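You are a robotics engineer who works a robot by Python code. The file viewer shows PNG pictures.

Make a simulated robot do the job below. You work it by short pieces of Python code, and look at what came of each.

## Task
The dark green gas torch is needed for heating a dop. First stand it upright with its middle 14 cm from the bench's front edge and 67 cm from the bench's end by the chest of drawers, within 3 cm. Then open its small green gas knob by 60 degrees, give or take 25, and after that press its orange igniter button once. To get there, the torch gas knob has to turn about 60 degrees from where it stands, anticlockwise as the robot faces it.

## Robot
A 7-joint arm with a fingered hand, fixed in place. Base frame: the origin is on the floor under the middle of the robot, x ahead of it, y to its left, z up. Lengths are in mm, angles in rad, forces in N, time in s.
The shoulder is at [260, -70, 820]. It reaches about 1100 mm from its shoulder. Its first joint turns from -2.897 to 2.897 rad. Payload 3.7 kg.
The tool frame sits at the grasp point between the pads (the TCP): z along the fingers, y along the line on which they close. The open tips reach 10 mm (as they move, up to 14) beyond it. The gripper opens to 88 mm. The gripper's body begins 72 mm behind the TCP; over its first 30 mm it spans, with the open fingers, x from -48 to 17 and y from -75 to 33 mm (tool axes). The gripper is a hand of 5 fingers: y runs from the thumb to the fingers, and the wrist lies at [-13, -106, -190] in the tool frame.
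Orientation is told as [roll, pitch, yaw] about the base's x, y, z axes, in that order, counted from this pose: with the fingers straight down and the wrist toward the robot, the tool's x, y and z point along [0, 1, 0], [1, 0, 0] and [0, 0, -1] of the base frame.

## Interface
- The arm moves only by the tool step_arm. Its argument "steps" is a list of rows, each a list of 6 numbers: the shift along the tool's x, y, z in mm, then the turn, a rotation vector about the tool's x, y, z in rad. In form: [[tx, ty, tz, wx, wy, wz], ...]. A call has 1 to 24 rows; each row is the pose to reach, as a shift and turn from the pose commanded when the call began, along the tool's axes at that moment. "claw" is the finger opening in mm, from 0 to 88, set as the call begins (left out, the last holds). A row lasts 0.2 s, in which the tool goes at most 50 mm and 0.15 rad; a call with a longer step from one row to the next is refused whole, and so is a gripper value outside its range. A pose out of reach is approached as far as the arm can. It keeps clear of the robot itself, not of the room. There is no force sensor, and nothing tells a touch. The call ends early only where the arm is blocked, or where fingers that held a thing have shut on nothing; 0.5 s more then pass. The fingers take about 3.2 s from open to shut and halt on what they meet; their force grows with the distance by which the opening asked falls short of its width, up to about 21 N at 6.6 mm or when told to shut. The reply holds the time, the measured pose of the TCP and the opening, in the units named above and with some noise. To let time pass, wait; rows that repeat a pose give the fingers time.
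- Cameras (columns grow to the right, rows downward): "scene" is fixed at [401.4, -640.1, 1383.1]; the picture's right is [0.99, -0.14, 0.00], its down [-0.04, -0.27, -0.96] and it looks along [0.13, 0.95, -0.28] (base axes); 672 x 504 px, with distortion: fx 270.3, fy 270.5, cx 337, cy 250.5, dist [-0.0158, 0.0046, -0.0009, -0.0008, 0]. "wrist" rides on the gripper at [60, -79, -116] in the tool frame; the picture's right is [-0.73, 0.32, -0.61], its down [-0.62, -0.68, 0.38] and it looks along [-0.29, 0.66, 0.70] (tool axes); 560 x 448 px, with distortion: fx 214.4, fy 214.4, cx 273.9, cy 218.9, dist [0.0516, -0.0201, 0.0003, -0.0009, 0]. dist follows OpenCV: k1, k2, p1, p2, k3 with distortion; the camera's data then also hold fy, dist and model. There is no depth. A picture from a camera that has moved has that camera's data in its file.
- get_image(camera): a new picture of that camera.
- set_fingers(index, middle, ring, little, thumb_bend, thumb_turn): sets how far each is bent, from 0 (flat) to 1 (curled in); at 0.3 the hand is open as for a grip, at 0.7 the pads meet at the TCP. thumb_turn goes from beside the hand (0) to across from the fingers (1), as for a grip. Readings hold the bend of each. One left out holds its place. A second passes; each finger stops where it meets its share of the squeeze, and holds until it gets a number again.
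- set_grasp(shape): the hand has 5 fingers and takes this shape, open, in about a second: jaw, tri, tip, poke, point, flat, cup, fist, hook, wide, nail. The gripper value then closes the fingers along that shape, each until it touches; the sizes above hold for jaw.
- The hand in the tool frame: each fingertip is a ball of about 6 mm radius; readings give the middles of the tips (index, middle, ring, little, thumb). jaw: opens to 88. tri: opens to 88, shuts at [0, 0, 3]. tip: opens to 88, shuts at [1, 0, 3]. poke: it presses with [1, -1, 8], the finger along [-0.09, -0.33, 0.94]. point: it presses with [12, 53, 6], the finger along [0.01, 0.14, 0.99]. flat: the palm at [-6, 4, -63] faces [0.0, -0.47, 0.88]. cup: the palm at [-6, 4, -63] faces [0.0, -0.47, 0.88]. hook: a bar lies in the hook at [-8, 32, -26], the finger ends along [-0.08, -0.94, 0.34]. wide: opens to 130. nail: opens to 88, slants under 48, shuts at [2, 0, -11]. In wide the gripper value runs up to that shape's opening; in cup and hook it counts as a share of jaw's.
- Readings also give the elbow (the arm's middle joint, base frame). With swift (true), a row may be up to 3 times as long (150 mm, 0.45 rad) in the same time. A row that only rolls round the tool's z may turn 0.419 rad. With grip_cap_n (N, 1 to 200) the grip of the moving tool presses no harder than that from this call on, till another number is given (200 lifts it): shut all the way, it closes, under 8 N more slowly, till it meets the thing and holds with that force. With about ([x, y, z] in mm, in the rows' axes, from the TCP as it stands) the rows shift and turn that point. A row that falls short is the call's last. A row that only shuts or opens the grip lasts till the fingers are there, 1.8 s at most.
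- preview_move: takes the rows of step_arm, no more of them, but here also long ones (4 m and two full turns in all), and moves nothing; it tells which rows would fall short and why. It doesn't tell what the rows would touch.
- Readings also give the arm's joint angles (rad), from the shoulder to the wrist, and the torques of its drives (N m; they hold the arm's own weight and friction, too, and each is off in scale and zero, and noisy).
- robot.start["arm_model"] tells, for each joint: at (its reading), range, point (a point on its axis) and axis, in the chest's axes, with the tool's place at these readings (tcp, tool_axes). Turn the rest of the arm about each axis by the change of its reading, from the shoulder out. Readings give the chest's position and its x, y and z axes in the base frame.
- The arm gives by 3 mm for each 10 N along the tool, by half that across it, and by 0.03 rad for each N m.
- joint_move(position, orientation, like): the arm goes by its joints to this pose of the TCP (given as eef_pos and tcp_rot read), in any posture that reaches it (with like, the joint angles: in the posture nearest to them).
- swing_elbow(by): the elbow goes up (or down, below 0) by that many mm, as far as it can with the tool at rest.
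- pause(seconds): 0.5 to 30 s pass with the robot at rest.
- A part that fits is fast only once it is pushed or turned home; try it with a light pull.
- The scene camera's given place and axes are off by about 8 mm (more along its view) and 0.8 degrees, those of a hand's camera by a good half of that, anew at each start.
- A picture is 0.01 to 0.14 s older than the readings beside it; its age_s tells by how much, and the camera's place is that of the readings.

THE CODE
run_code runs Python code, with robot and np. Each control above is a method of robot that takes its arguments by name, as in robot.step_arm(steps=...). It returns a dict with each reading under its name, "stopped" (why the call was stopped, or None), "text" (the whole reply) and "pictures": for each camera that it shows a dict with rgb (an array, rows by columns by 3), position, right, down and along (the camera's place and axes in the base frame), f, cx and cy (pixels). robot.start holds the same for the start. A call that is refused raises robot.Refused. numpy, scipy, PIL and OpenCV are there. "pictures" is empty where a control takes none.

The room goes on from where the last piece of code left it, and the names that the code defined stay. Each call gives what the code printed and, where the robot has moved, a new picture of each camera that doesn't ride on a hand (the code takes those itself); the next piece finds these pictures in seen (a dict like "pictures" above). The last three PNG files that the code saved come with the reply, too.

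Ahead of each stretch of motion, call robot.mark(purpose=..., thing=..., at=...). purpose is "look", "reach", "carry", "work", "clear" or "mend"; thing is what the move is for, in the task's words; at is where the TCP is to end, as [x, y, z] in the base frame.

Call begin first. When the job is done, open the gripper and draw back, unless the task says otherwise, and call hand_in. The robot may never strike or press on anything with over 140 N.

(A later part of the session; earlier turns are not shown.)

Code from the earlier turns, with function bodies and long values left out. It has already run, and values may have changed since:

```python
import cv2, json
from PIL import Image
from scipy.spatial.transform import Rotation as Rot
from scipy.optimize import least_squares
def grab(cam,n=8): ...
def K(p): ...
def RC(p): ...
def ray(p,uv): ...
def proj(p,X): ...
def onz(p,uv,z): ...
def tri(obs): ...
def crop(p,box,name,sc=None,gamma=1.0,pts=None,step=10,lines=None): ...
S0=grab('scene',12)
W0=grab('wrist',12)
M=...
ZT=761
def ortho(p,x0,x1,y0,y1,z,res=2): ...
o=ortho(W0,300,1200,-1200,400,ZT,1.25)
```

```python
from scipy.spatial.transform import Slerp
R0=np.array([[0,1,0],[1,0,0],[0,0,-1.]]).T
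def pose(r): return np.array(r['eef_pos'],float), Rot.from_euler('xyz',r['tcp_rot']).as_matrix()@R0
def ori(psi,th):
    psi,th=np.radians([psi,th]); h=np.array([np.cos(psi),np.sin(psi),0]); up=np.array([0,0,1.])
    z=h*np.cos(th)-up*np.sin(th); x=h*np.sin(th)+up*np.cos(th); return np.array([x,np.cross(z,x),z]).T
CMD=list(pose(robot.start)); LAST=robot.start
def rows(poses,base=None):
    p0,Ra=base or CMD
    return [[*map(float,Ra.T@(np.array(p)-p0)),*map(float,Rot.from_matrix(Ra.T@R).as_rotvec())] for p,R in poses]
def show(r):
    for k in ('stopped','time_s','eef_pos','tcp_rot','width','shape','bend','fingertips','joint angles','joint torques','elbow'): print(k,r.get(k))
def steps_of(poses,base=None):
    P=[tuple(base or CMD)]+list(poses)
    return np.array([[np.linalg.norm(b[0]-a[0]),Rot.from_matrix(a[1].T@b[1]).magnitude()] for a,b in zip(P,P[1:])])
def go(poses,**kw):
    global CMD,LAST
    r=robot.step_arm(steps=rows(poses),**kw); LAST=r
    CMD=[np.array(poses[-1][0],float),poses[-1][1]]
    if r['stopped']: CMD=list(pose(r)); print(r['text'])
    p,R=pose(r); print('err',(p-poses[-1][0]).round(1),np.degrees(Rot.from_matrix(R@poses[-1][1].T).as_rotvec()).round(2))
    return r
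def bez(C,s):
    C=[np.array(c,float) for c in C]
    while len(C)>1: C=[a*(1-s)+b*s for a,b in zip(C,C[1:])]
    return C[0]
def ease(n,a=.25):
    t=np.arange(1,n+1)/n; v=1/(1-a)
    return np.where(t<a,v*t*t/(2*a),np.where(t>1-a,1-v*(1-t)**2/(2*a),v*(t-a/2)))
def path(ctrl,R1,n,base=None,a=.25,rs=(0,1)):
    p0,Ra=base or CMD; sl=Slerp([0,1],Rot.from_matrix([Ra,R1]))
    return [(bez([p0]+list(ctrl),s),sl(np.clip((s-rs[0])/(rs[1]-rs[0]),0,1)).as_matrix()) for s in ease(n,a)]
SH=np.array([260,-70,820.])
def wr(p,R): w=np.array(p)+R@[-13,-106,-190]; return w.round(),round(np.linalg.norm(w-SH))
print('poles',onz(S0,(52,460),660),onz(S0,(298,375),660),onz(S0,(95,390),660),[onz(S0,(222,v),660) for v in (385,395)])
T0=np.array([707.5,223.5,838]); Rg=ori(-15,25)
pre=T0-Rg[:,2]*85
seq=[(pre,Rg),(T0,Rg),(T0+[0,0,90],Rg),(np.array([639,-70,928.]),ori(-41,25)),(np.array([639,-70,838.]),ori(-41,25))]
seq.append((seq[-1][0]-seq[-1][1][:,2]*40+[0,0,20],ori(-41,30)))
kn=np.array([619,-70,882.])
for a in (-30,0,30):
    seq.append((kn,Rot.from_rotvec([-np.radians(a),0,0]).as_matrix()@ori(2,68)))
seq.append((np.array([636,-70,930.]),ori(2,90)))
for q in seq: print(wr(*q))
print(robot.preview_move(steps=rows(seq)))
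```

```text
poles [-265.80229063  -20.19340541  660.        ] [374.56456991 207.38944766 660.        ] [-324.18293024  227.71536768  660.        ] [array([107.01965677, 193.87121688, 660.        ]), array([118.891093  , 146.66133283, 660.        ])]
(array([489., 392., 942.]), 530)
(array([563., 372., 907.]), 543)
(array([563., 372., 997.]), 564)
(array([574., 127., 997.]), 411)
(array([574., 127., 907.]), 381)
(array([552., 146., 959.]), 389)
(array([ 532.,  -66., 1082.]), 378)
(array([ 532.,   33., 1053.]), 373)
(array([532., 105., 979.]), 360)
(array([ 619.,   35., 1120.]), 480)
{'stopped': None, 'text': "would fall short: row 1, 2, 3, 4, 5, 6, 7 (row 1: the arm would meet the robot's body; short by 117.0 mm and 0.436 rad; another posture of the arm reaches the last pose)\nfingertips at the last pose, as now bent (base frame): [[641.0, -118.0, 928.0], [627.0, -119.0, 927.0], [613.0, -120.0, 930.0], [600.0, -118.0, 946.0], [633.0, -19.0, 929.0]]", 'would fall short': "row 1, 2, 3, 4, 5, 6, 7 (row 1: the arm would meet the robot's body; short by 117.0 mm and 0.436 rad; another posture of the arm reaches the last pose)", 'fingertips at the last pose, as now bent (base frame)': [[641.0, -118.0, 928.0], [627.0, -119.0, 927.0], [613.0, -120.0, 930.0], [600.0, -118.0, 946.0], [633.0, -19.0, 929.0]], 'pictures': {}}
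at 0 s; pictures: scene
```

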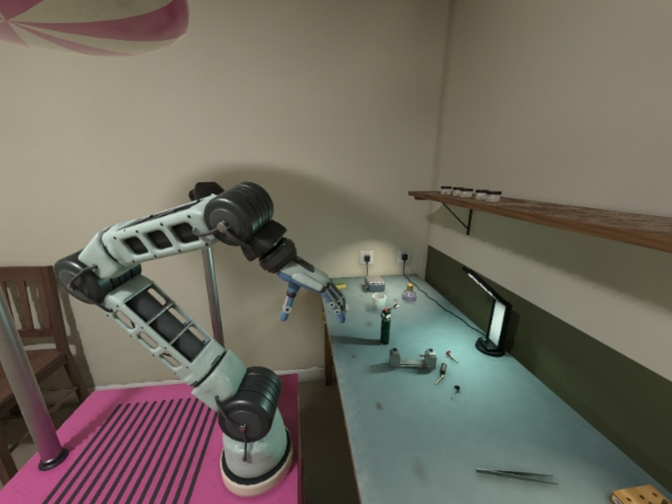

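```python
am=robot.start['arm_model']; CH=np.array(robot.start['chest position']); CH=np.array([260.5,0,819.5])
Q0=np.array(am['at']);PT=np.array(am['point']);AX=np.array(am['axis']);AX/=np.linalg.norm(AX,axis=1)[:,None];RG=np.array(am['range'])
def fk(q,full=False):
    R=np.eye(3);t=np.zeros(3);ps=[];ax=[]
    for i in range(7):
        ps.append(R@PT[i]+t+CH);ax.append(R@AX[i])
        Ri=Rot.from_rotvec(AX[i]*(q[i]-Q0[i])).as_matrix(); t=R@(PT[i]-Ri@PT[i])+t; R=R@Ri
    p=R@np.array(am['tcp'])+t+CH; Rt=R@np.array(am['tool_axes']).T
    return (p,Rt,np.array(ps),np.array(ax)) if full else (p,Rt)
def track(q,poses,sub=25):
    q=np.array(q,float);out=[]
    for p1,R1 in poses:
        p0,Ra=fk(q); sl=Slerp([0,1],Rot.from_matrix([Ra,R1]))
        for s in np.linspace(0,1,sub+1)[1:]:
            pt=p0+(p1-p0)*s;Rt=sl(s).as_matrix()
            for it in range(2):
                p,R,ps,ax=fk(q,True)
                J=np.vstack([np.cross(ax,p-ps).T/300,ax.T]); e=np.r_[(pt-p)/300,Rot.from_matrix(Rt@R.T).as_rotvec()]
                q=q+J.T@np.linalg.solve(J@J.T+1e-4*np.eye(6),e)
        out.append(q.copy())
    return out
def rep(seq,q=None):
    for q_ in track(LAST['joint angles'] if q is None else q,seq):
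        p,R,ps,ax=fk(q_,True); print(q_.round(2),'elbow',ps[3].round(),'j6',ps[5].round(),'j7',ps[6].round(), 'LIM' if ((q_<RG[:,0])|(q_>RG[:,1])).any() else '')
rep(seq)
def mk(psi,th,dpsi,kth=68,kpsi=2):
    Rg=ori(psi,th);Rd=ori(psi+dpsi,th)
    seq=[(T0-Rg[:,2]*85,Rg),(T0,Rg),(T0+[0,0,90],Rg),(np.array([639,-70,928.]),Rd),(np.array([639,-70,838.]),Rd)]
    seq.append((seq[-1][0]-Rd[:,2]*40+[0,0,20],Rd))
    for a in (-30,0,30): seq.append((kn,Rot.from_rotvec(-np.radians(a)*ori(kpsi,0)[:,2]).as_matrix()@ori(kpsi,kth)))
    seq.append((np.array([636,-70,930.]),ori(kpsi,90)))
    return seq
for c in [(0,30,-28),(0,45,-28),(-15,40,-28),(15,45,-28),(28,70,-26),(28,85,-26),(85,25,0),(100,25,-10),(118,30,-20)]:
    print(c); s_=mk(*c); rep(s_); print(robot.preview_move(steps=rows(s_))['text'].split('\n')[0])
```

```text
0.85] elbow [ 248.  336. 1054.] j6 [ 533.   33. 1053.] j7 [ 555.   -8. 1001.] 
[ 1.46 -1.47  1.11  2.51  0.6   0.62  0.92] elbow [247. 394. 883.] j6 [530. 104. 977.] j7 [553.  43. 953.] LIM
[ 1.64 -1.05  1.06  2.19  0.43  1.14  0.78] elbow [ 323.  322. 1069.] j6 [ 620.   35. 1120.] j7 [ 621.   -7. 1064.] 
would fall short: row 1, 2, 3, 4, 5, 6, 7 (row 1: the arm would meet the robot's body; short by 86.0 mm and 0.297 rad; another posture of the arm reaches the last pose)
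(15, 45, -28)
[ 1.1  -1.38  1.15  2.25  0.85  0.83  1.38] elbow [ 87. 352. 926.] j6 [ 484.  273. 1023.] j7 [533. 243. 984.] 
[ 1.22 -1.4   1.32  2.19  0.98  0.74  1.4 ] elbow [139. 374. 909.] j6 [542. 289. 963.] j7 [591. 258. 924.] 
[ 1.23 -1.32  1.16  2.1   0.85  0.85  1.38] elbow [147. 366. 949.] j6 [ 542.  289. 1053.] j7 [ 591.  258. 1014.] 
[ 1.45 -1.24  0.98  2.46  0.71  0.7   1.26] elbow [242. 365. 993.] j6 [ 523.   65. 1053.] j7 [ 552.   15. 1014.] 
[ 1.44 -1.26  1.21  2.58  0.89  0.53  1.28] elbow [242. 371. 978.] j6 [523.  65. 963.] j7 [552.  15. 924.] LIM
[ 1.38 -1.29  1.02  2.56  0.76  0.66  1.28] elbow [210. 371. 970.] j6 [ 496.   72. 1012.] j7 [525.  22. 972.] 
[ 1.35 -0.64  0.92  2.45  0.69  0.86  0.91] elbow [ 235.  191. 1208.] j6 [ 536.  -67. 1083.] j7 [ 557.  -77. 1017.] 
[ 1.39 -1.    1.04  2.47  0.56  0.72  0.99] elbow [ 227.  313. 1088.] j6 [ 533.   33. 1053.] j7 [ 555.   -8. 1001.] 
[ 1.43 -1.4   1.15  2.51  0.46  0.57  1.06] elbow [232. 387. 918.] j6 [530. 104. 977.] j7 [553.  43. 953.] 
[ 1.58 -0.96  1.1   2.19  0.33  1.1   0.89] elbow [ 301.  302. 1102.] j6 [ 620.   35. 1120.] j7 [ 621.   -7. 1064.] 
would fall short: row 1, 2, 3, 5, 6 (row 1: the arm would meet the robot's body; short by 6.0 mm and 0.017 rad; another posture of the arm reaches the last pose)
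(28, 70, -26)
[ 1.19 -1.01  1.27  2.05  0.55  0.92  1.16] elbow [ 151.  306. 1077.] j6 [ 564.  267. 1092.] j7 [ 601.  239. 1039.] 
[ 1.27 -1.06  1.44  2.08  0.66  0.8   1.19] elbow [ 179.  330. 1051.] j6 [ 590.  281. 1012.] j7 [627. 253. 959.] 
[ 1.25 -1.01  1.3   1.97  0.55  0.95  1.17] elbow [ 176.  312. 1078.] j6 [ 590.  281. 1102.] j7 [ 627.  253. 1049.] 
[ 1.4  -0.93  1.01  2.34  0.41  0.8   1.07] elbow [ 232.  290. 1118.] j6 [ 559.   33. 1102.] j7 [ 579.   -8. 1049.] 
[ 1.44 -0.92  1.22  2.48  0.52  0.6   1.11] elbow [ 252.  295. 1113.] j6 [ 559.   33. 1012.] j7 [579.  -8. 959.] 
[ 1.37 -0.94  1.04  2.42  0.44  0.74  1.08] elbow [ 225.  294. 1113.] j6 [ 545.   33. 1070.] j7 [ 566.   -9. 1017.] 
[ 1.28 -0.59  0.9   2.45  0.62  0.81  0.99] elbow [ 222.  168. 1222.] j6 [ 536.  -67. 1083.] j7 [ 557.  -77. 1017.] 
[ 1.35 -0.95  1.05  2.47  0.48  0.68  1.08] elbow [ 216.  297. 1108.] j6 [ 533.   33. 1053.] j7 [ 555.   -8. 1001.] 
[ 1.4  -1.35  1.17  2.51  0.37  0.55  1.15] elbow [223. 382. 938.] j6 [530. 104. 977.] j7 [553.  43. 953.] 
[ 1.55 -0.9   1.12  2.19  0.27  1.08  0.97] elbow [ 288.  287. 1123.] j6 [ 620.   35. 1120.] j7 [ 621.   -7. 1064.] 
every row is in reach
(28, 85, -26)
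[ 1.33 -0.94  1.4   1.86  0.39  1.15  1.15] elbow [ 210.  303. 1099.] j6 [ 626.  300. 1111.] j7 [ 650.  265. 1055.] 
[ 1.36 -1.01  1.52  1.95  0.48  1.01  1.17] elbow [ 219.  325. 1069.] j6 [ 632.  303. 1026.] j7 [656. 268. 970.] 
[ 1.35 -0.94  1.41  1.83  0.39  1.16  1.15] elbow [ 217.  303. 1100.] j6 [ 632.  303. 1116.] j7 [ 656.  268. 1060.] 
[ 1.48 -0.85  1.11  2.22  0.24  0.99  1.08] elbow [ 265.  272. 1141.] j6 [ 606.   35. 1116.] j7 [ 613.   -7. 1060.] 
[ 1.54 -0.88  1.3   2.36  0.33  0.81  1.12] elbow [ 288.  283. 1127.] j6 [ 606.   35. 1026.] j7 [613.  -7. 970.] 
[ 1.48 -0.86  1.16  2.28  0.26  0.93  1.09] elbow [ 268.  276. 1136.] j6 [ 603.   35. 1086.] j7 [ 609.   -7. 1030.] 
[ 1.26 -0.58  0.89  2.45  0.6   0.81  1.01] elbow [ 220.  163. 1224.] j6 [ 536.  -67. 1083.] j7 [ 557.  -77. 1017.] 
[ 1.35 -0.94  1.05  2.47  0.46  0.67  1.1 ] elbow [ 214.  293. 1112.] j6 [ 533.   33. 1053.] j7 [ 555.   -8. 1001.] 
[ 1.4  -1.34  1.17  2.51  0.35  0.55  1.17] elbow [222. 381. 942.] j6 [530. 104. 977.] j7 [553.  43. 953.] 
[ 1.54 -0.89  1.12  2.19  0.25  1.07  0.99] elbow [ 286.  283. 1127.] j6 [ 620.   35. 1120.] j7 [ 621.   -7. 1064.] 
every row is in reach
(85, 25, 0)
[-0.62  0.1  -0.49  2.54  2.27  0.88 -1.39] elbow [ 338.  -37. 1281.] j6 [580. -21. 943.] j7 [626.  26. 919.] 
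[-0.74  0.24 -0.41  2.5   2.55  0.9  -1.51] elbow [ 379.   17. 1265.] j6 [587.  56. 907.] j7 [633. 103. 883.] 
[-0.76  0.02 -0.4   2.42  2.41  0.63 -1.36] elbow [ 306.  -48. 1285.] j6 [587.  56. 997.] j7 [633. 103. 973.] 
[-0.38 -0.11 -0.91  2.51  1.48  1.08 -1.09] elbow [ 249. -109. 1286.] j6 [ 518. -237.  997.] j7 [ 564. -191.  973.] 
[-0.29  0.25 -0.93  2.6   1.64  1.38 -1.42] elbow [ 403.  -63. 1266.] j6 [ 518. -237.  907.] j7 [ 564. -191.  883.] LIM
[-0.26  0.16 -0.99  2.53  1.51  1.36 -1.3 ] elbow [ 361.  -79. 1277.] j6 [ 515. -274.  944.] j7 [ 561. -227.  920.] 
[ 0.74 -0.36  0.59  2.45  0.17  0.67  1.49] elbow [ 179.   37. 1269.] j6 [ 536.  -67. 1083.] j7 [ 557.  -77. 1017.] 
[ 1.08 -0.61  1.05  2.47 -0.19  0.62  1.79] elbow [ 174.  168. 1214.] j6 [ 533.   33. 1053.] j7 [ 555.   -8. 1001.] 
[ 1.28 -1.02  1.29  2.51 -0.34  0.54  1.9 ] elbow [ 186.  317. 1073.] j6 [530. 104. 977.] j7 [553.  43. 953.] 
[ 1.25 -0.47  1.19  2.19 -0.23  1.07  1.56] elbow [ 234.  131. 1242.] j6 [ 620.   35. 1120.] j7 [ 621.   -7. 1064.] 
would fall short: row 5, 6, 7, 8, 9, 10 (row 5: joint 4 at its end (1 is at the shoulder); short by 45.0 mm and 0.0 rad; another posture of the arm reaches the last pose)
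(100, 25, -10)
[-0.49  0.22 -0.47  2.38  1.89  1.07 -1.24] elbow [ 389.  -21. 1268.] j6 [647. -45. 943.] j7 [680.  12. 919.] 
[-0.61  0.29 -0.39  2.41  2.14  1.02 -1.37] elbow [ 409.   15. 1256.] j6 [634.  30. 907.] j7 [667.  88. 883.] 
[-0.63  0.1  -0.39  2.33  1.96  0.85 -1.12] elbow [ 337.  -33. 1280.] j6 [634.  30. 997.] j7 [667.  88. 973.] 
[-0.24 -0.04 -0.8   2.47  1.42  1.2  -1.1 ] elbow [ 277.  -96. 1287.] j6 [ 533. -247.  997.] j7 [ 575. -197.  973.] 
[-0.16  0.25 -0.8   2.56  1.57  1.4  -1.42] elbow [ 408.  -76. 1264.] j6 [ 533. -247.  907.] j7 [ 575. -197.  883.] 
[-0.13  0.18 -0.85  2.48  1.45  1.4  -1.3 ] elbow [ 375.  -86. 1274.] j6 [ 533. -284.  944.] j7 [ 575. -233.  920.] 
[ 0.72 -0.35  0.57  2.45  0.15  0.67  1.51] elbow [ 178.   32. 1270.] j6 [ 536.  -67. 1083.] j7 [ 557.  -77. 1017.] 
[ 1.06 -0.59  1.05  2.47 -0.22  0.62  1.83] elbow [ 173.  160. 1218.] j6 [ 533.   33. 1053.] j7 [ 555.   -8. 1001.] 
[ 1.27 -1.    1.3   2.51 -0.39  0.55  1.95] elbow [ 185.  312. 1081.] j6 [530. 104. 977.] j7 [553.  43. 953.] 
[ 1.23 -0.45  1.19  2.19 -0.26  1.08  1.59] elbow [ 233.  121. 1247.] j6 [ 620.   35. 1120.] j7 [ 621.   -7. 1064.] 
would fall short: row 7 (row 7: joint 4 at its end (1 is at the shoulder); short by 33.0 mm and 1.204 rad; another posture of the arm reaches the last pose)
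(118, 30, -20)
[-0.39  0.31 -0.38  2.16  1.55  1.19 -1.14] elbow [ 430.  -17. 1253.] j6 [729. -42. 964.] j7 [743.  21. 936.] 
[-0.48  0.34 -0.31  2.26  1.73  1.09 -1.27] elbow [ 436.    8. 1247.] j6 [694.  23. 922.] j7 [709.  86. 894.] 
[-0.5   0.18 -0.32  2.18  1.58  1.04 -1.02] elbow [ 373.  -22. 1272.] j6 [ 694.   23. 1012.] j7 [709.  86. 984.] 
[-0.13 -0.01 -0.68  2.4   1.3   1.25 -1.11] elbow [ 291.  -92. 1287.] j6 [ 558. -254. 1012.] j7 [ 593. -200.  984.] 
[-0.08  0.23 -0.69  2.49  1.43  1.34 -1.42] elbow [ 399.  -85. 1267.] j6 [ 558. -254.  922.] j7 [ 593. -200.  894.] 
[-0.05  0.17 -0.73  2.4   1.33  1.38 -1.29] elbow [ 371.  -91. 1274.] j6 [ 563. -288.  962.] j7 [ 598. -234.  934.] 
[ 0.69 -0.35  0.55  2.45  0.13  0.67  1.53] elbow [ 177.   27. 1271.] j6 [ 536.  -67. 1083.] j7 [ 557.  -77. 1017.] 
[ 1.04 -0.57  1.04  2.47 -0.26  0.63  1.87] elbow [ 172.  151. 1223.] j6 [ 533.   33. 1053.] j7 [ 555.   -8. 1001.] 
[ 1.26 -0.97  1.31  2.51 -0.43  0.56  2.  ] elbow [ 184.  305. 1091.] j6 [530. 104. 977.] j7 [553.  43. 953.] 
[ 1.2  -0.42  1.19  2.19 -0.29  1.08  1.63] elbow [ 233.  110. 1252.] j6 [ 620.   35. 1120.] j7 [ 621.   -7. 1064.] 
every row is in reach
at 0 s; pictures: scene
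```

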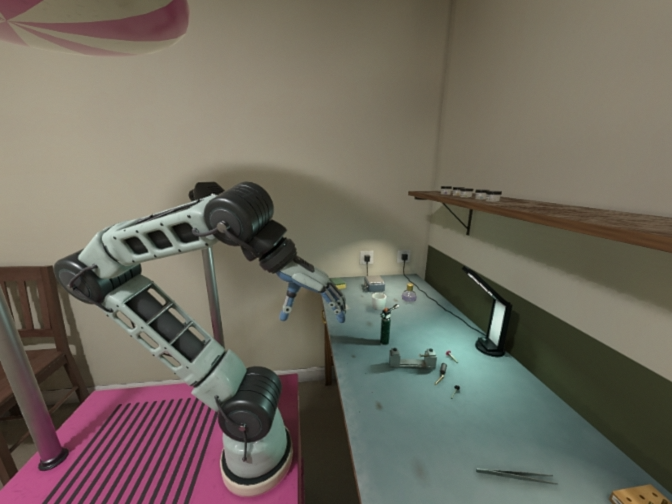

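```python
Rg=ori(28,88)
P=path([[600,60,1150],[706,222.5,1080],[707,223,962]],Rg,20,rs=(0,.9))
print(steps_of(P).max(0))
pv=robot.preview_move(steps=rows(P))['text'];print(pv)
if pv.startswith('every row'):
    robot.mark(purpose='reach',thing='dark green gas torch',at=[707,223,886])
    r=robot.set_grasp(shape='tri');show(r)
    r=go(P,claw=60);show(r)
    W1=grab('wrist');S1=grab('scene');W1['r']=r;S1['r']=r;W0['r']=robot.start;S0['r']=robot.start
    crop(W1,(0,0,560,448),'a.png',step=20)
    u,v=proj(W1,[712,226,870])[0].astype(int)
    crop(W1,(max(u-70,0),max(v-60,0),u+70,v+60),'b.png',gamma=.7)
    crop(S1,(330,230,440,350),'c.png',gamma=.8)
```

```text
[54.06147192  0.08012156]
every row is in reach
fingertips at the last pose, as now bent (base frame): [[733.0, 184.0, 961.0], [721.0, 176.0, 959.0], [708.0, 169.0, 962.0], [696.0, 165.0, 977.0], [682.0, 269.0, 962.0]]
stopped None
time_s 0.9
eef_pos [414.7, -205.9, 1138.3]
tcp_rot [0.001, 0.0, -0.001]
width 86.2
shape tri
bend [0.31, 0.3, 0.92, 0.93, 0.3, 0.97]
fingertips [[6.5, 48.7, 1.7], [-7.0, 50.0, 3.5], [-21.5, -7.5, -43.0], [-30.5, -6.1, -47.1], [0.3, -50.1, 0.9]]
joint angles [0.161, -0.775, -0.328, 2.047, 0.051, 1.253, -0.469]
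joint torques [-0.36, 7.02, 1.09, -9.53, 0.38, -0.34, -0.12]
elbow [-34.1, -35.9, 1181.1]
Traceback (most recent call last):
  File "code9", line 9, in <module>
    r=go(P,claw=60);show(r)
  File "code7", line 19, in go
    r=robot.step_arm(steps=rows(poses),**kw); LAST=r
Refused: row 5 steps farther than a row can; nothing moved
at 1 s; pictures: scene
```

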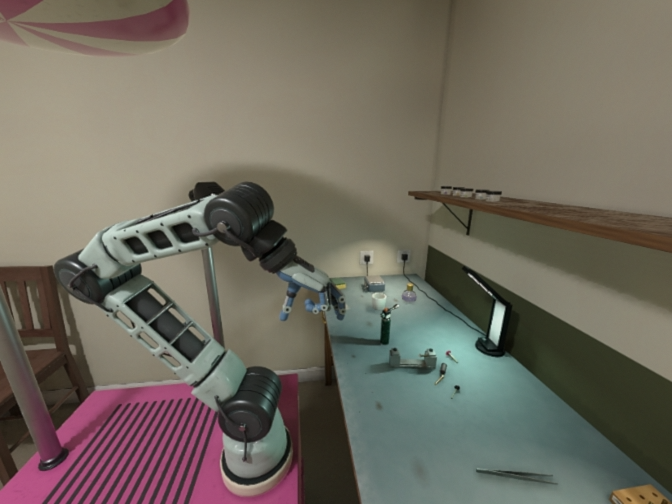

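```python
P=path([[560,0,1150],[706,222.5,1100],[707,223,962]],Rg,21,rs=(0,.9))
print(steps_of(P).max(0))
pv=robot.preview_move(steps=rows(P))['text'];print(pv)
if pv.startswith('every row'):
    robot.mark(purpose='reach',thing='dark green gas torch',at=[707,223,962])
    r=go(P,claw=60);show(r)
    W1=grab('wrist');S1=grab('scene');W1['r']=r;S1['r']=r;W0['r']=robot.start;S0['r']=robot.start
    crop(W1,(0,0,560,448),'a.png',step=20)
    u,v=proj(W1,[712,226,870])[0].astype(int)
    crop(W1,(max(u-70,0),max(v-60,0),u+70,v+60),'b.png',gamma=.7)
    crop(S1,(330,230,440,350),'c.png',gamma=.8)
```

```text
[46.97420467  0.07630625]
every row is in reach
fingertips at the last pose, as now bent (base frame): [[734.0, 184.0, 961.0], [723.0, 177.0, 959.0], [682.0, 220.0, 1005.0], [673.0, 215.0, 1010.0], [682.0, 269.0, 962.0]]
err [-1.6  1.8  1.7] [-0.1   0.07  0.18]
stopped None
time_s 7.7
eef_pos [705.4, 224.8, 963.7]
tcp_rot [0.033, -0.001, -1.079]
width 57.4
shape tri
bend [0.43, 0.43, 0.95, 0.96, 0.45, 0.99]
fingertips [[6.9, 36.0, 2.7], [-6.6, 36.0, 2.5], [-19.8, -6.0, -45.8], [-30.8, -7.7, -51.5], [0.3, -37.2, 2.3]]
joint angles [-0.319, 0.23, 0.555, 1.749, -0.728, 1.485, 2.143]
joint torques [-0.86, -13.96, 0.22, -9.37, -0.18, 0.24, -0.12]
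elbow [385.7, -3.3, 1265.3]
at 8 s; pictures: scene, a.png, b.png, c.png
```

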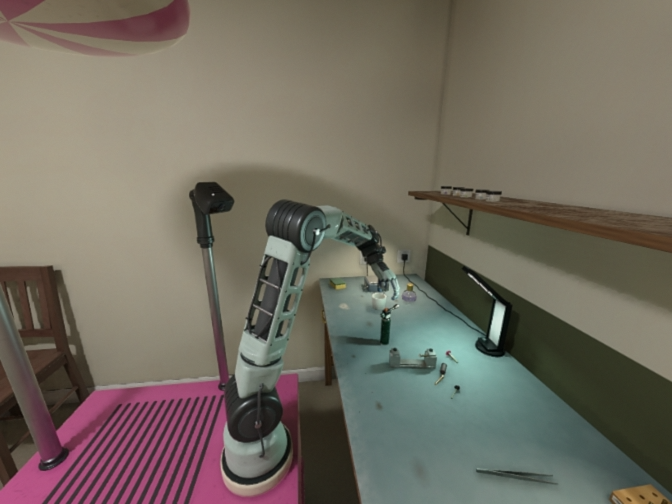

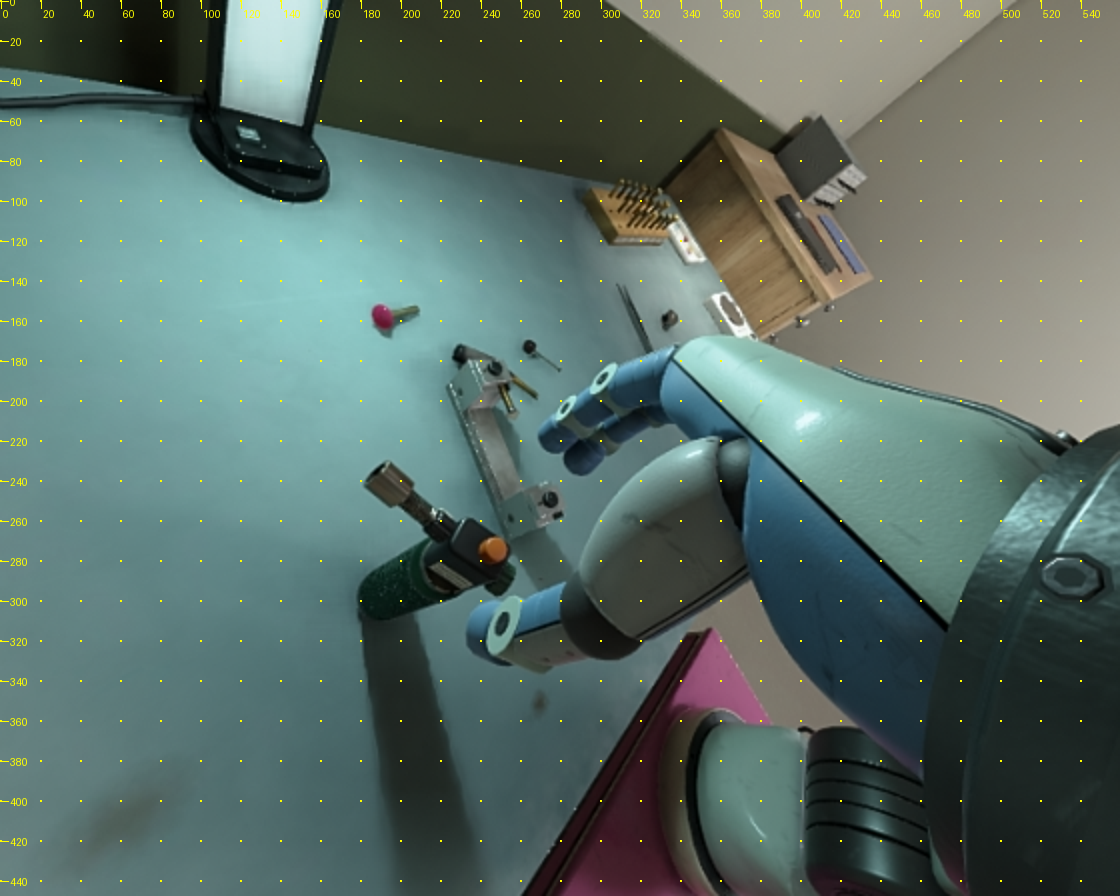

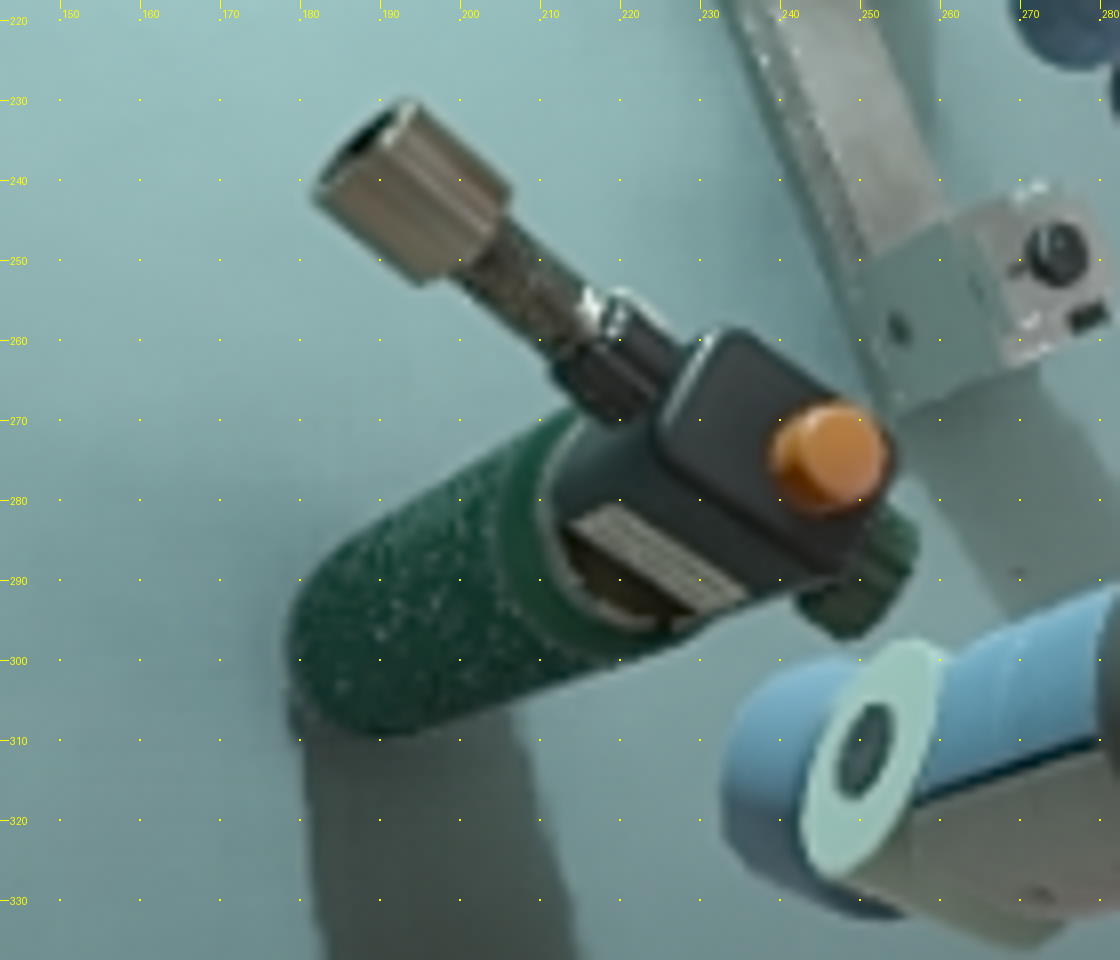

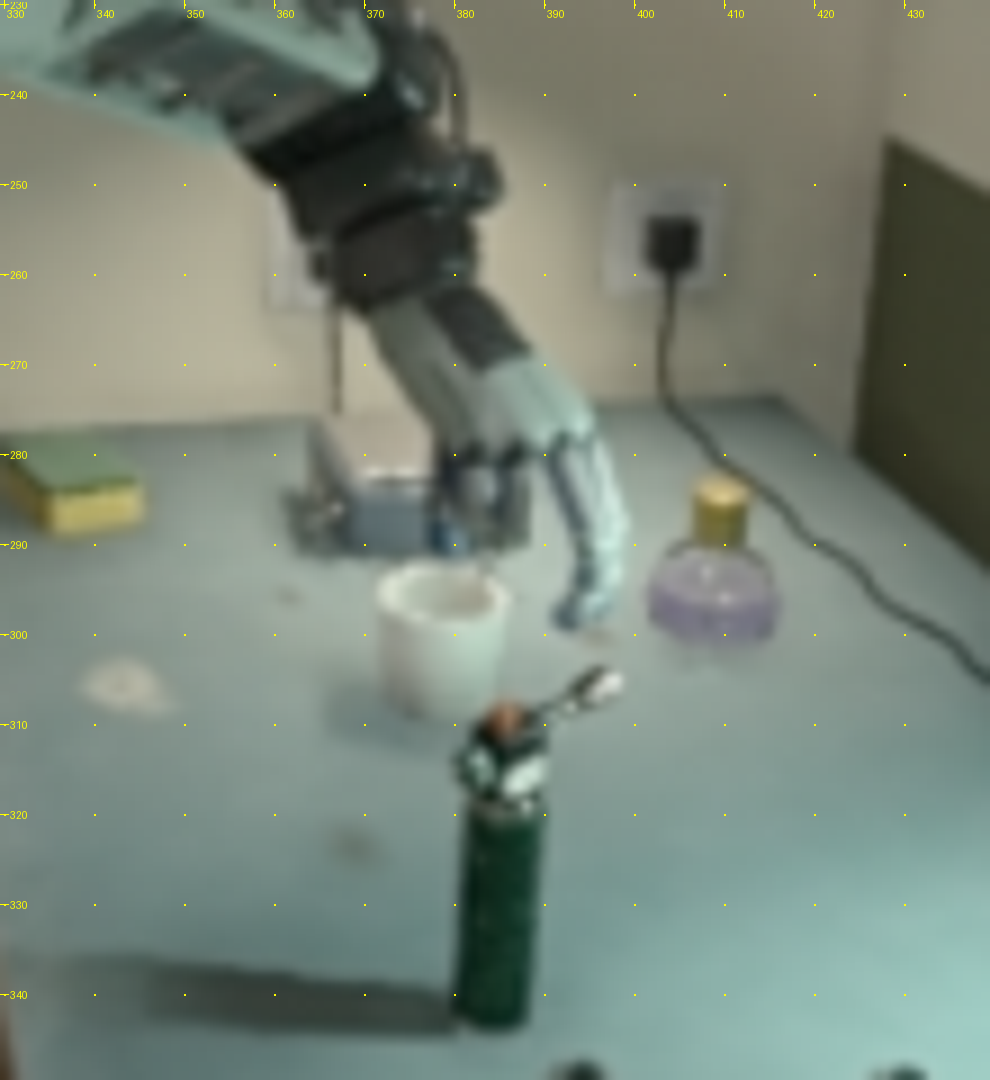

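```python
crop(W1,(175,135,345,275),'a.png',gamma=.8)
crop(W1,(255,180,325,245),'b.png',gamma=.7,step=5)
crop(W1,(200,245,280,340),'c.png',gamma=.55,step=5)
for k,(a,b) in M.items():
    X,e=tri([(S0,a),(W0,b)]);print(k,proj(W1,X).round(1))
for W in (W0,W1):
    p,R=pose(W['r']); print((R.T@(W['position']-p)).round(2),(R.T@RC(W)).T.round(4))
print([robot.get_image(camera='wrist')['pictures']['wrist']['position'] for i in range(3)])
```

```text
stain1 [[268.7 353.2]]
sp1 [[291.3 353.1]]
sp2 [[294.1 304.7]]
sp3 [[316.2 281.3]]
sp4 [[343.1 287.5]]
stain2 [[325.3 267.9]]
stain3 [[347.9 226.2]]
pink [[189.  160.5]]
pinktip [[206.4 156.3]]
black [[264.7 174.9]]
blacktip [[279.2 186.4]]
brasstip [[269.2 200. ]]
scr1 [[273.9 251.1]]
scr2 [[247.1 185.5]]
tw [[330.6 187.8]]
button [[234.5 276.1]]
nozzle [[181.6 241.9]]
[  60.4   -79.96 -115.16] [[-0.7264  0.3239 -0.6062]
 [-0.624  -0.6804  0.3842]
 [-0.288   0.6574  0.6964]]
[  59.37  -79.74 -116.58] [[-0.7274  0.3239 -0.605 ]
 [-0.6227 -0.6819  0.3838]
 [-0.2882  0.656   0.6975]]
[array([ 716.6,  321.4, 1082.1]), array([ 716.6,  321.4, 1082.1]), array([ 716.6,  321.4, 1082.1])]
at 8 s; pictures: a.png, b.png, c.png
```

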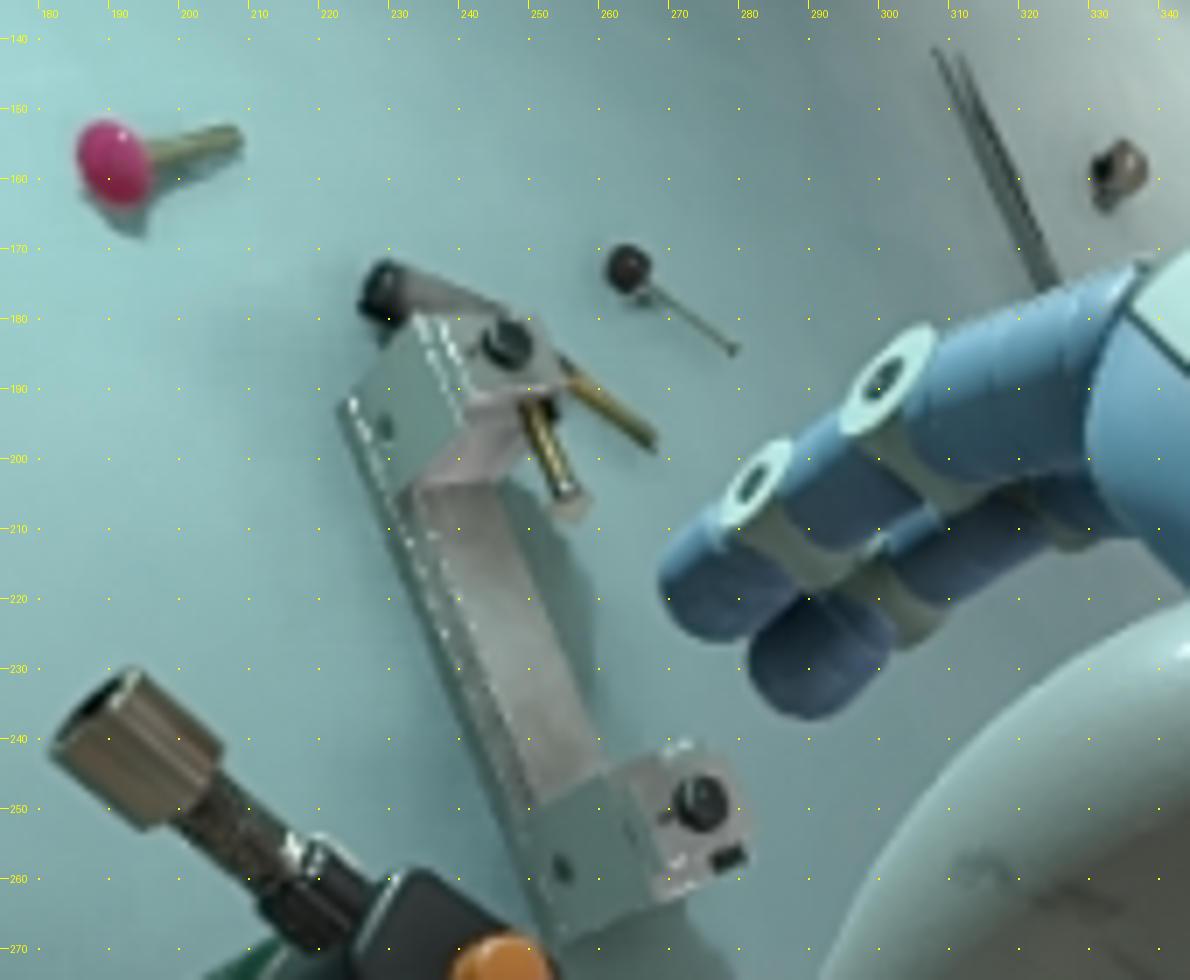

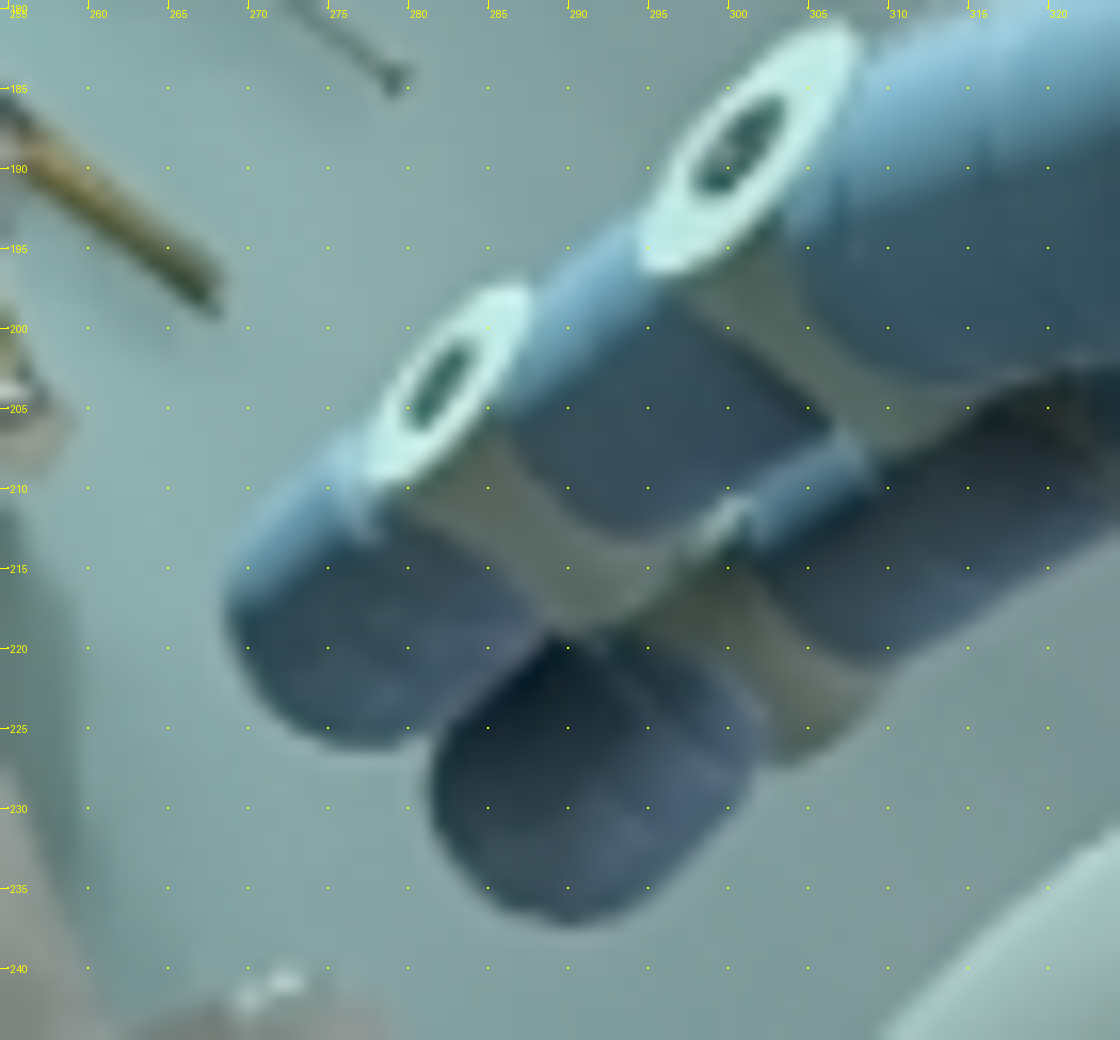

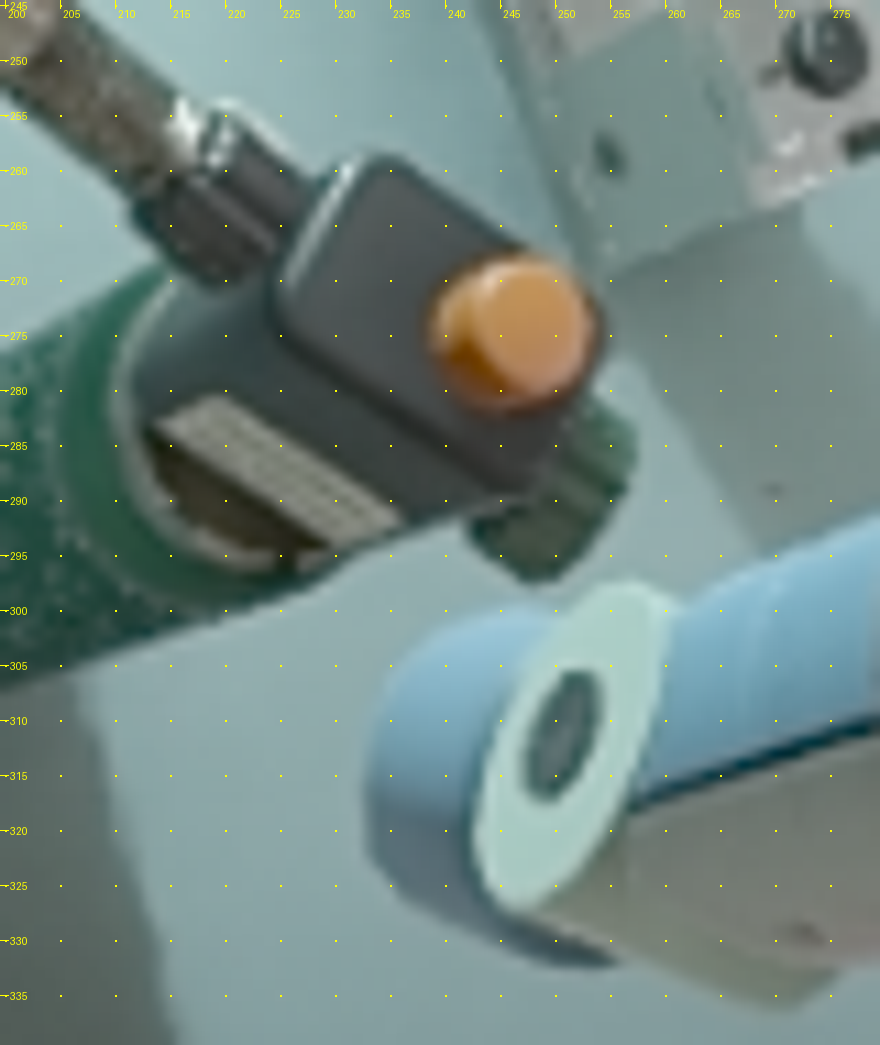

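```python
V={'S':S0,'W0':W0,'W1':W1}
OBS={k:{'S':a,'W0':b} for k,(a,b) in M.items()}
for k,uv in {'stain1':(269.6,351.2),'pink':(190.8,157.8),'pinktip':(208,154.3),'black':(264.3,172.9),'blacktip':(279.1,184.4),'brasstip':(267.8,198.1),'scr1':(274.6,249.3),'scr2':(246.9,183.7),'button':(246.2,274.6),'nozzle':(194,241.6)}.items(): OBS[k]['W1']=uv
TAB=['stain1','sp1','sp2','sp3','sp4','stain2','stain3']
# fingertip ball centres: (view, tool xyz, px)
FT=[('W1',[6.9,36,2.7],(277.2,218)),('W1',[-6.6,36,2.5],(289.9,228.9)),('W0',[-8.6,49.8,2.7],(296.2,218.8)),('W0',[-23,49.6,.5],(309.8,227.2)),('W0',[5.4,49.1,2.4],(284.3,207.8))]
CAMR=np.array([[-0.7269,0.3239,-0.6056],[-0.6233,-0.6811,0.384],[-0.2881,0.6567,0.697]]).T; CAMR=Rot.from_matrix(CAMR).as_matrix(); CAMP=np.array([60,-79.4,-115.9])
def adj(p,d):
    q=dict(p);R=Rot.from_matrix(RC(p)).as_matrix(); q['position']=p['position']+R@d[:3]; R=R@Rot.from_rotvec(d[3:6]).as_matrix(); q['right'],q['down'],q['along']=R.T; return q
def toolcam(p=None):
    q=dict(p or W0);q['position']=CAMP;q['right'],q['down'],q['along']=CAMR.T;return q
print([ (proj(toolcam(),X)[0]-uv).round(1) for _,X,uv in FT], proj(toolcam(),[0.3,-37.2,2.3]))
def BA(useft=True,verbose=True):
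    names=list(OBS); ws=[v for v in V if v!='S']
    X0=np.array([tri([(V[v],uv) for v,uv in OBS[k].items()])[0] for k in names])
    def un(x):
        cams={'S':adj(V['S'],x[:6])}
        for i,v in enumerate(ws): cams[v]=adj(V[v],x[6:12]+x[13+6*i:19+6*i])
        return cams,x[13+6*len(ws):].reshape(-1,3)
    def f(x):
        cams,X=un(x); r=[x[:3]/[5,5,8],x[3:6]/.008,x[6:9]/3,x[9:12]/.005]
        for i in range(len(ws)): r+=[x[13+6*i:16+6*i]/.4,x[16+6*i:19+6*i]/.001]
        for k,P_ in zip(names,X):
            for v,uv in OBS[k].items(): r.append((proj(cams[v],P_)[0]-uv)/(1. if k in('stain3','tw','nozzle','brasstip','pinktip','stain2') else .4))
            if k in TAB: r.append([(P_[2]-x[12])/.3])
        if useft:
            for v,P_,uv in FT: r.append((proj(adj(toolcam(),x[6:12]),P_)[0]-uv)/.8)
        return np.concatenate(r)
    x0=np.r_[np.zeros(12),761,np.zeros(6*len(ws)),X0.ravel()]
    s=least_squares(f,x0,loss='soft_l1',f_scale=2,x_scale='jac');x=s.x;cams,X=un(x)
    sd=np.sqrt(np.diag(np.linalg.inv(s.jac.T@s.jac)))
    print('cost',s.cost,'scene',x[:3].round(1),np.degrees(x[3:6]).round(2),'wrist',x[6:9].round(1),sd[6:9].round(1),np.degrees(x[9:12]).round(2),'z',x[12].round(1),sd[12].round(1))
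    if verbose:
        for k,P_,e in zip(names,X,sd[13+6*len(ws):].reshape(-1,3)): print(k,P_.round(1),e.round(1),{v:(proj(cams[v],P_)[0]-uv).round(1).tolist() for v,uv in OBS[k].items()})
    print([(proj(adj(toolcam(),x[6:12]),P_)[0]-uv).round(1) for v,P_,uv in FT])
    return x,cams,dict(zip(names,X))
BA(False,False);xb,C,PX=BA()
```

```text
[array([1.8, 1. ]), array([1. , 0.1]), array([0.5, 0.5]), array([-0.1,  1.4]), array([1. , 1.6])] [[249.17820153 310.50808419]]
cost 6.562954969101669 scene [-1.8 -1.6 -8. ] [-0.02 -0.03 -0.54] wrist [ 0.7 -1.4  2.7] [2.6 2.5 2.9] [-0.04  0.27 -0.07] z 762.9 3.7
[array([-0. ,  2.6]), array([-0.6,  1.9]), array([-1.1,  2. ]), array([-1.5,  3.1]), array([-0.7,  3.1])]
cost 8.791815138215373 scene [-2.  -0.4 -8.8] [-0.09 -0.1  -0.51] wrist [0.6 0.7 4.3] [0.7 0.7 2.6] [-0.03  0.14 -0.13] z 760.2 1.5
stain1 [570.8 151.  760.2] [1.2 2.  1.5] {'S': [0.1, 0.2], 'W0': [-0.1, -0.0], 'W1': [-0.0, -0.0]}
sp1 [542.2 116.5 760.2] [1.2 2.1 1.6] {'S': [-0.2, 0.2], 'W0': [0.0, -0.1]}
sp2 [593.5  63.  760.2] [1.3 1.9 1.6] {'S': [0.0, -0.0], 'W0': [-0.0, 0.0]}
sp3 [594.6 -17.4 760.2] [1.3 1.7 1.6] {'S': [-0.1, -0.0], 'W0': [0.1, -0.0]}
sp4 [542.2 -80.4 760.2] [1.4 1.6 1.6] {'S': [-0.0, 0.1], 'W0': [-0.0, -0.0]}
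stain2 [600.  -67.1 760.2] [2.2 2.3 1.6] {'S': [-0.4, -0.3], 'W0': [0.3, -0.0]}
stain3 [ 641.1 -245.5  760.2] [2.4 2.1 1.6] {'S': [-0.2, -0.3], 'W0': [0.5, 0.1]}
pink [907.4 112.  772.6] [1.1 1.6 2.3] {'S': [0.0, -0.2], 'W0': [0.3, -0.0], 'W1': [-0.1, 0.2]}
pinktip [917.   67.7 763. ] [2.1 2.1 3.1] {'S': [-0.3, 0.2], 'W0': [0.3, -0.1], 'W1': [-0.1, -0.0]}
black [851.6 -40.9 767.5] [1.1 1.5 2.3] {'S': [0.1, -0.1], 'W0': [0.0, 0.0], 'W1': [-0.0, 0.1]}
blacktip [817.2 -71.7 761.8] [1.1 1.5 2.2] {'S': [-0.0, 0.0], 'W0': [0.3, -0.2], 'W1': [-0.1, 0.2]}
brasstip [795.7 -15.  762.2] [1.9 2.2 2.9] {'S': [0.1, 0.4], 'W0': [-0.1, -0.4], 'W1': [0.1, 0.1]}
scr1 [699.1  92.  819.8] [0.9 1.7 1.7] {'S': [0.3, -0.0], 'W0': [-0.1, 0.0], 'W1': [0.0, 0.1]}
scr2 [817.2  72.5 820.5] [0.9 1.5 2. ] {'S': [0.3, -0.1], 'W0': [-0.3, 0.1], 'W1': [0.1, -0.1]}
tw [ 764.2 -266.2  764.3] [3.5 2.6 4.8] {'S': [-0.3, 0.3], 'W0': [0.2, -0.5]}
button [699.8 211.4 905.3] [0.7 1.9 1.7] {'S': [-0.2, -0.2], 'W0': [-0.2, 0.1], 'W1': [-0.0, -0.2]}
nozzle [747.7 237.3 901.3] [1.  2.  2.2] {'S': [-0.5, 0.4], 'W0': [-0.3, 0.0], 'W1': [0.0, -0.3]}
[array([ 0.7, -0. ]), array([ 0.1, -0.5]), array([-0.2, -0.4]), array([-0.6,  0.8]), array([-0. ,  0.5])]
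at 8 s; pictures: none, as the robot has not moved
```

```python
from scipy.spatial import ConvexHull
A_=np.linspace(0,2*np.pi,73)
def parts(m):
    c,s=np.cos(A_),np.sin(A_);o=np.ones_like(c)
    cz=lambda x,r,z:np.c_[x+r*c,r*s,z*o]; cx=lambda x,r,z:np.c_[x*o,r*c,z+r*s]
    def rr(z,ins=0,rc=3): 
        r=rc-ins; return np.c_[np.sign(c)*(m['hl']-rc)+r*c,np.sign(s+1e-9)*(m['hw']-rc)+r*s,z*o]
    return {'body':[cz(0,m['R'],1),cz(0,m['R'],m['H']-6)],'head':[rr(m['H']),rr(m['ht']-3),rr(m['ht']-1,.8),rr(m['ht'],2.9)],
            'knob':[cx(-m['k0'],m['kr'],m['kz']),cx(-m['k1'],m['kr'],m['kz'])],'button':[cz(m['bx'],m['br'],m['ht']),cz(m['bx'],m['br'],m['bt']-1),cz(m['bx'],m['br']-1,m['bt'])]}
def TR(t): return Rot.from_euler('zyx',np.radians([t[3],t[4] if len(t)>4 else 0,t[5] if len(t)>4 else 0])).as_matrix()
def place(P,t): return np.atleast_2d(P)@TR(t).T+np.array(t[:3])
def sdist(cam,rings,t,pts):
    uv=proj(cam,place(np.vstack(rings),t));h=ConvexHull(uv);return (np.array(pts)@h.equations[:,:2].T+h.equations[:,2]).max(1)
SIL={('W1','body'):[(178.6,297),(180.3,291),(186,284.8),(200,276.2),(211,269.8),(180,304),(184,308),(190,309.5),(200,307),(212,303)],
('W0','body'):[(54,45),(55,60),(56.2,78),(60,85.5),(66,88.5),(73,89.8),(77.6,87),(78.4,75),(78.4,60),(78.4,50)],
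('W1','head'):[(233.5,258.4),(236.5,259.2),(241,262.5),(245,265.7),(254.5,274),(251.5,283),(248,288.3),(241,291.3),(229,261.2)],
('W0','head'):[(56.4,21),(56.6,27),(58.5,16.7),(75.6,24),(75.6,32),(76.2,20)],
('W1','knob'):[(257.3,285.5),(256.3,282.7),(254,280.8),(256.2,289.5),(253.5,293.8),(250.3,296.8),(247.8,297.4),(245,295.6),(242.5,293.6)],
('W0','knob'):[(54.5,32.5),(56,29.5),(62,28.5),(66,31),(68.7,35),(68.6,39),(65,42),(60.5,41),(56.5,37.8)],
('W1','button'):[(238.8,274.5),(241,269.8),(247,267.7),(251.5,269.8),(253.3,274),(251.5,279),(245.5,281.8),(240.6,279.3)],
('W0','button'):[(60.3,17.5),(62,14.3),(65,14),(68.5,17),(70.2,21),(68,23.7),(64,22.7),(61.3,20.3)],
('S','body'):[(381.1,323),(380.2,338),(389.6,323),(388.4,339),(384.3,344.2)]}
m0=dict(R=17.5,H=112,hl=15,hw=10.5,ht=141,k0=16,k1=25,kr=9,kz=125,bx=-6,br=6,bt=147)
ks=[k for k in m0 if k not in('H','k0')]
def f(x):
    m=dict(m0);m.update(zip(ks,x[3:]));t=[x[0],x[1],xb[12],x[2]];pr=parts(m)
    r=[sdist(C[v],pr[k],t,pts)/.4 for (v,k),pts in SIL.items()]
    d=PX['nozzle']-t[:3]; r.append([(d@TR(t))[1]/.7]); r.append((x[3:]-[m0[k] for k in ks])/5)
    return np.concatenate(r)
s=least_squares(f,np.r_[705,214,28,[m0[k] for k in ks]],loss='soft_l1',diff_step=1e-4);x=s.x
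mod=dict(m0);mod.update(zip(ks,x[3:]));t1=[x[0],x[1],xb[12],x[2]]
print(s.cost,np.round(t1,1),{k:round(float(v),1) for k,v in mod.items()},np.sqrt(np.diag(np.linalg.inv(s.jac.T@s.jac))).round(1))
def ov(cam,t,m=None): return [proj(cam,place(r,t)) for p in parts(m or mod).values() for r in (p[0],p[-1])]
crop(C['W1'],(170,225,275,320),'a.png',gamma=.6,lines=ov(C['W1'],t1))
crop(C['W0'],(35,0,115,100),'b.png',gamma=.6,lines=ov(C['W0'],t1))
for uv in [(0,158.3),(150,253.8),(339,377.6),(346.5,303)]: print(onz(C['W0'],uv,xb[12]).round(1))
```

```text
33.401744721631815 [703.7 213.4 760.2  28.7] {'R': 16.6, 'H': 112.0, 'hl': 14.2, 'hw': 9.6, 'ht': 142.0, 'k0': 16.0, 'k1': 25.1, 'kr': 8.3, 'kz': 124.6, 'bx': -4.5, 'br': 5.9, 'bt': 148.6} [0.2 0.2 0.5 0.2 0.4 0.2 0.4 0.4 0.2 0.4 0.3 0.2 0.5]
[500.  135.4 760.2]
[ 500.  -138.6  760.2]
[ 500.1 -742.6  760.2]
[ 723.2 -743.5  760.2]
at 8 s; pictures: a.png, b.png
```

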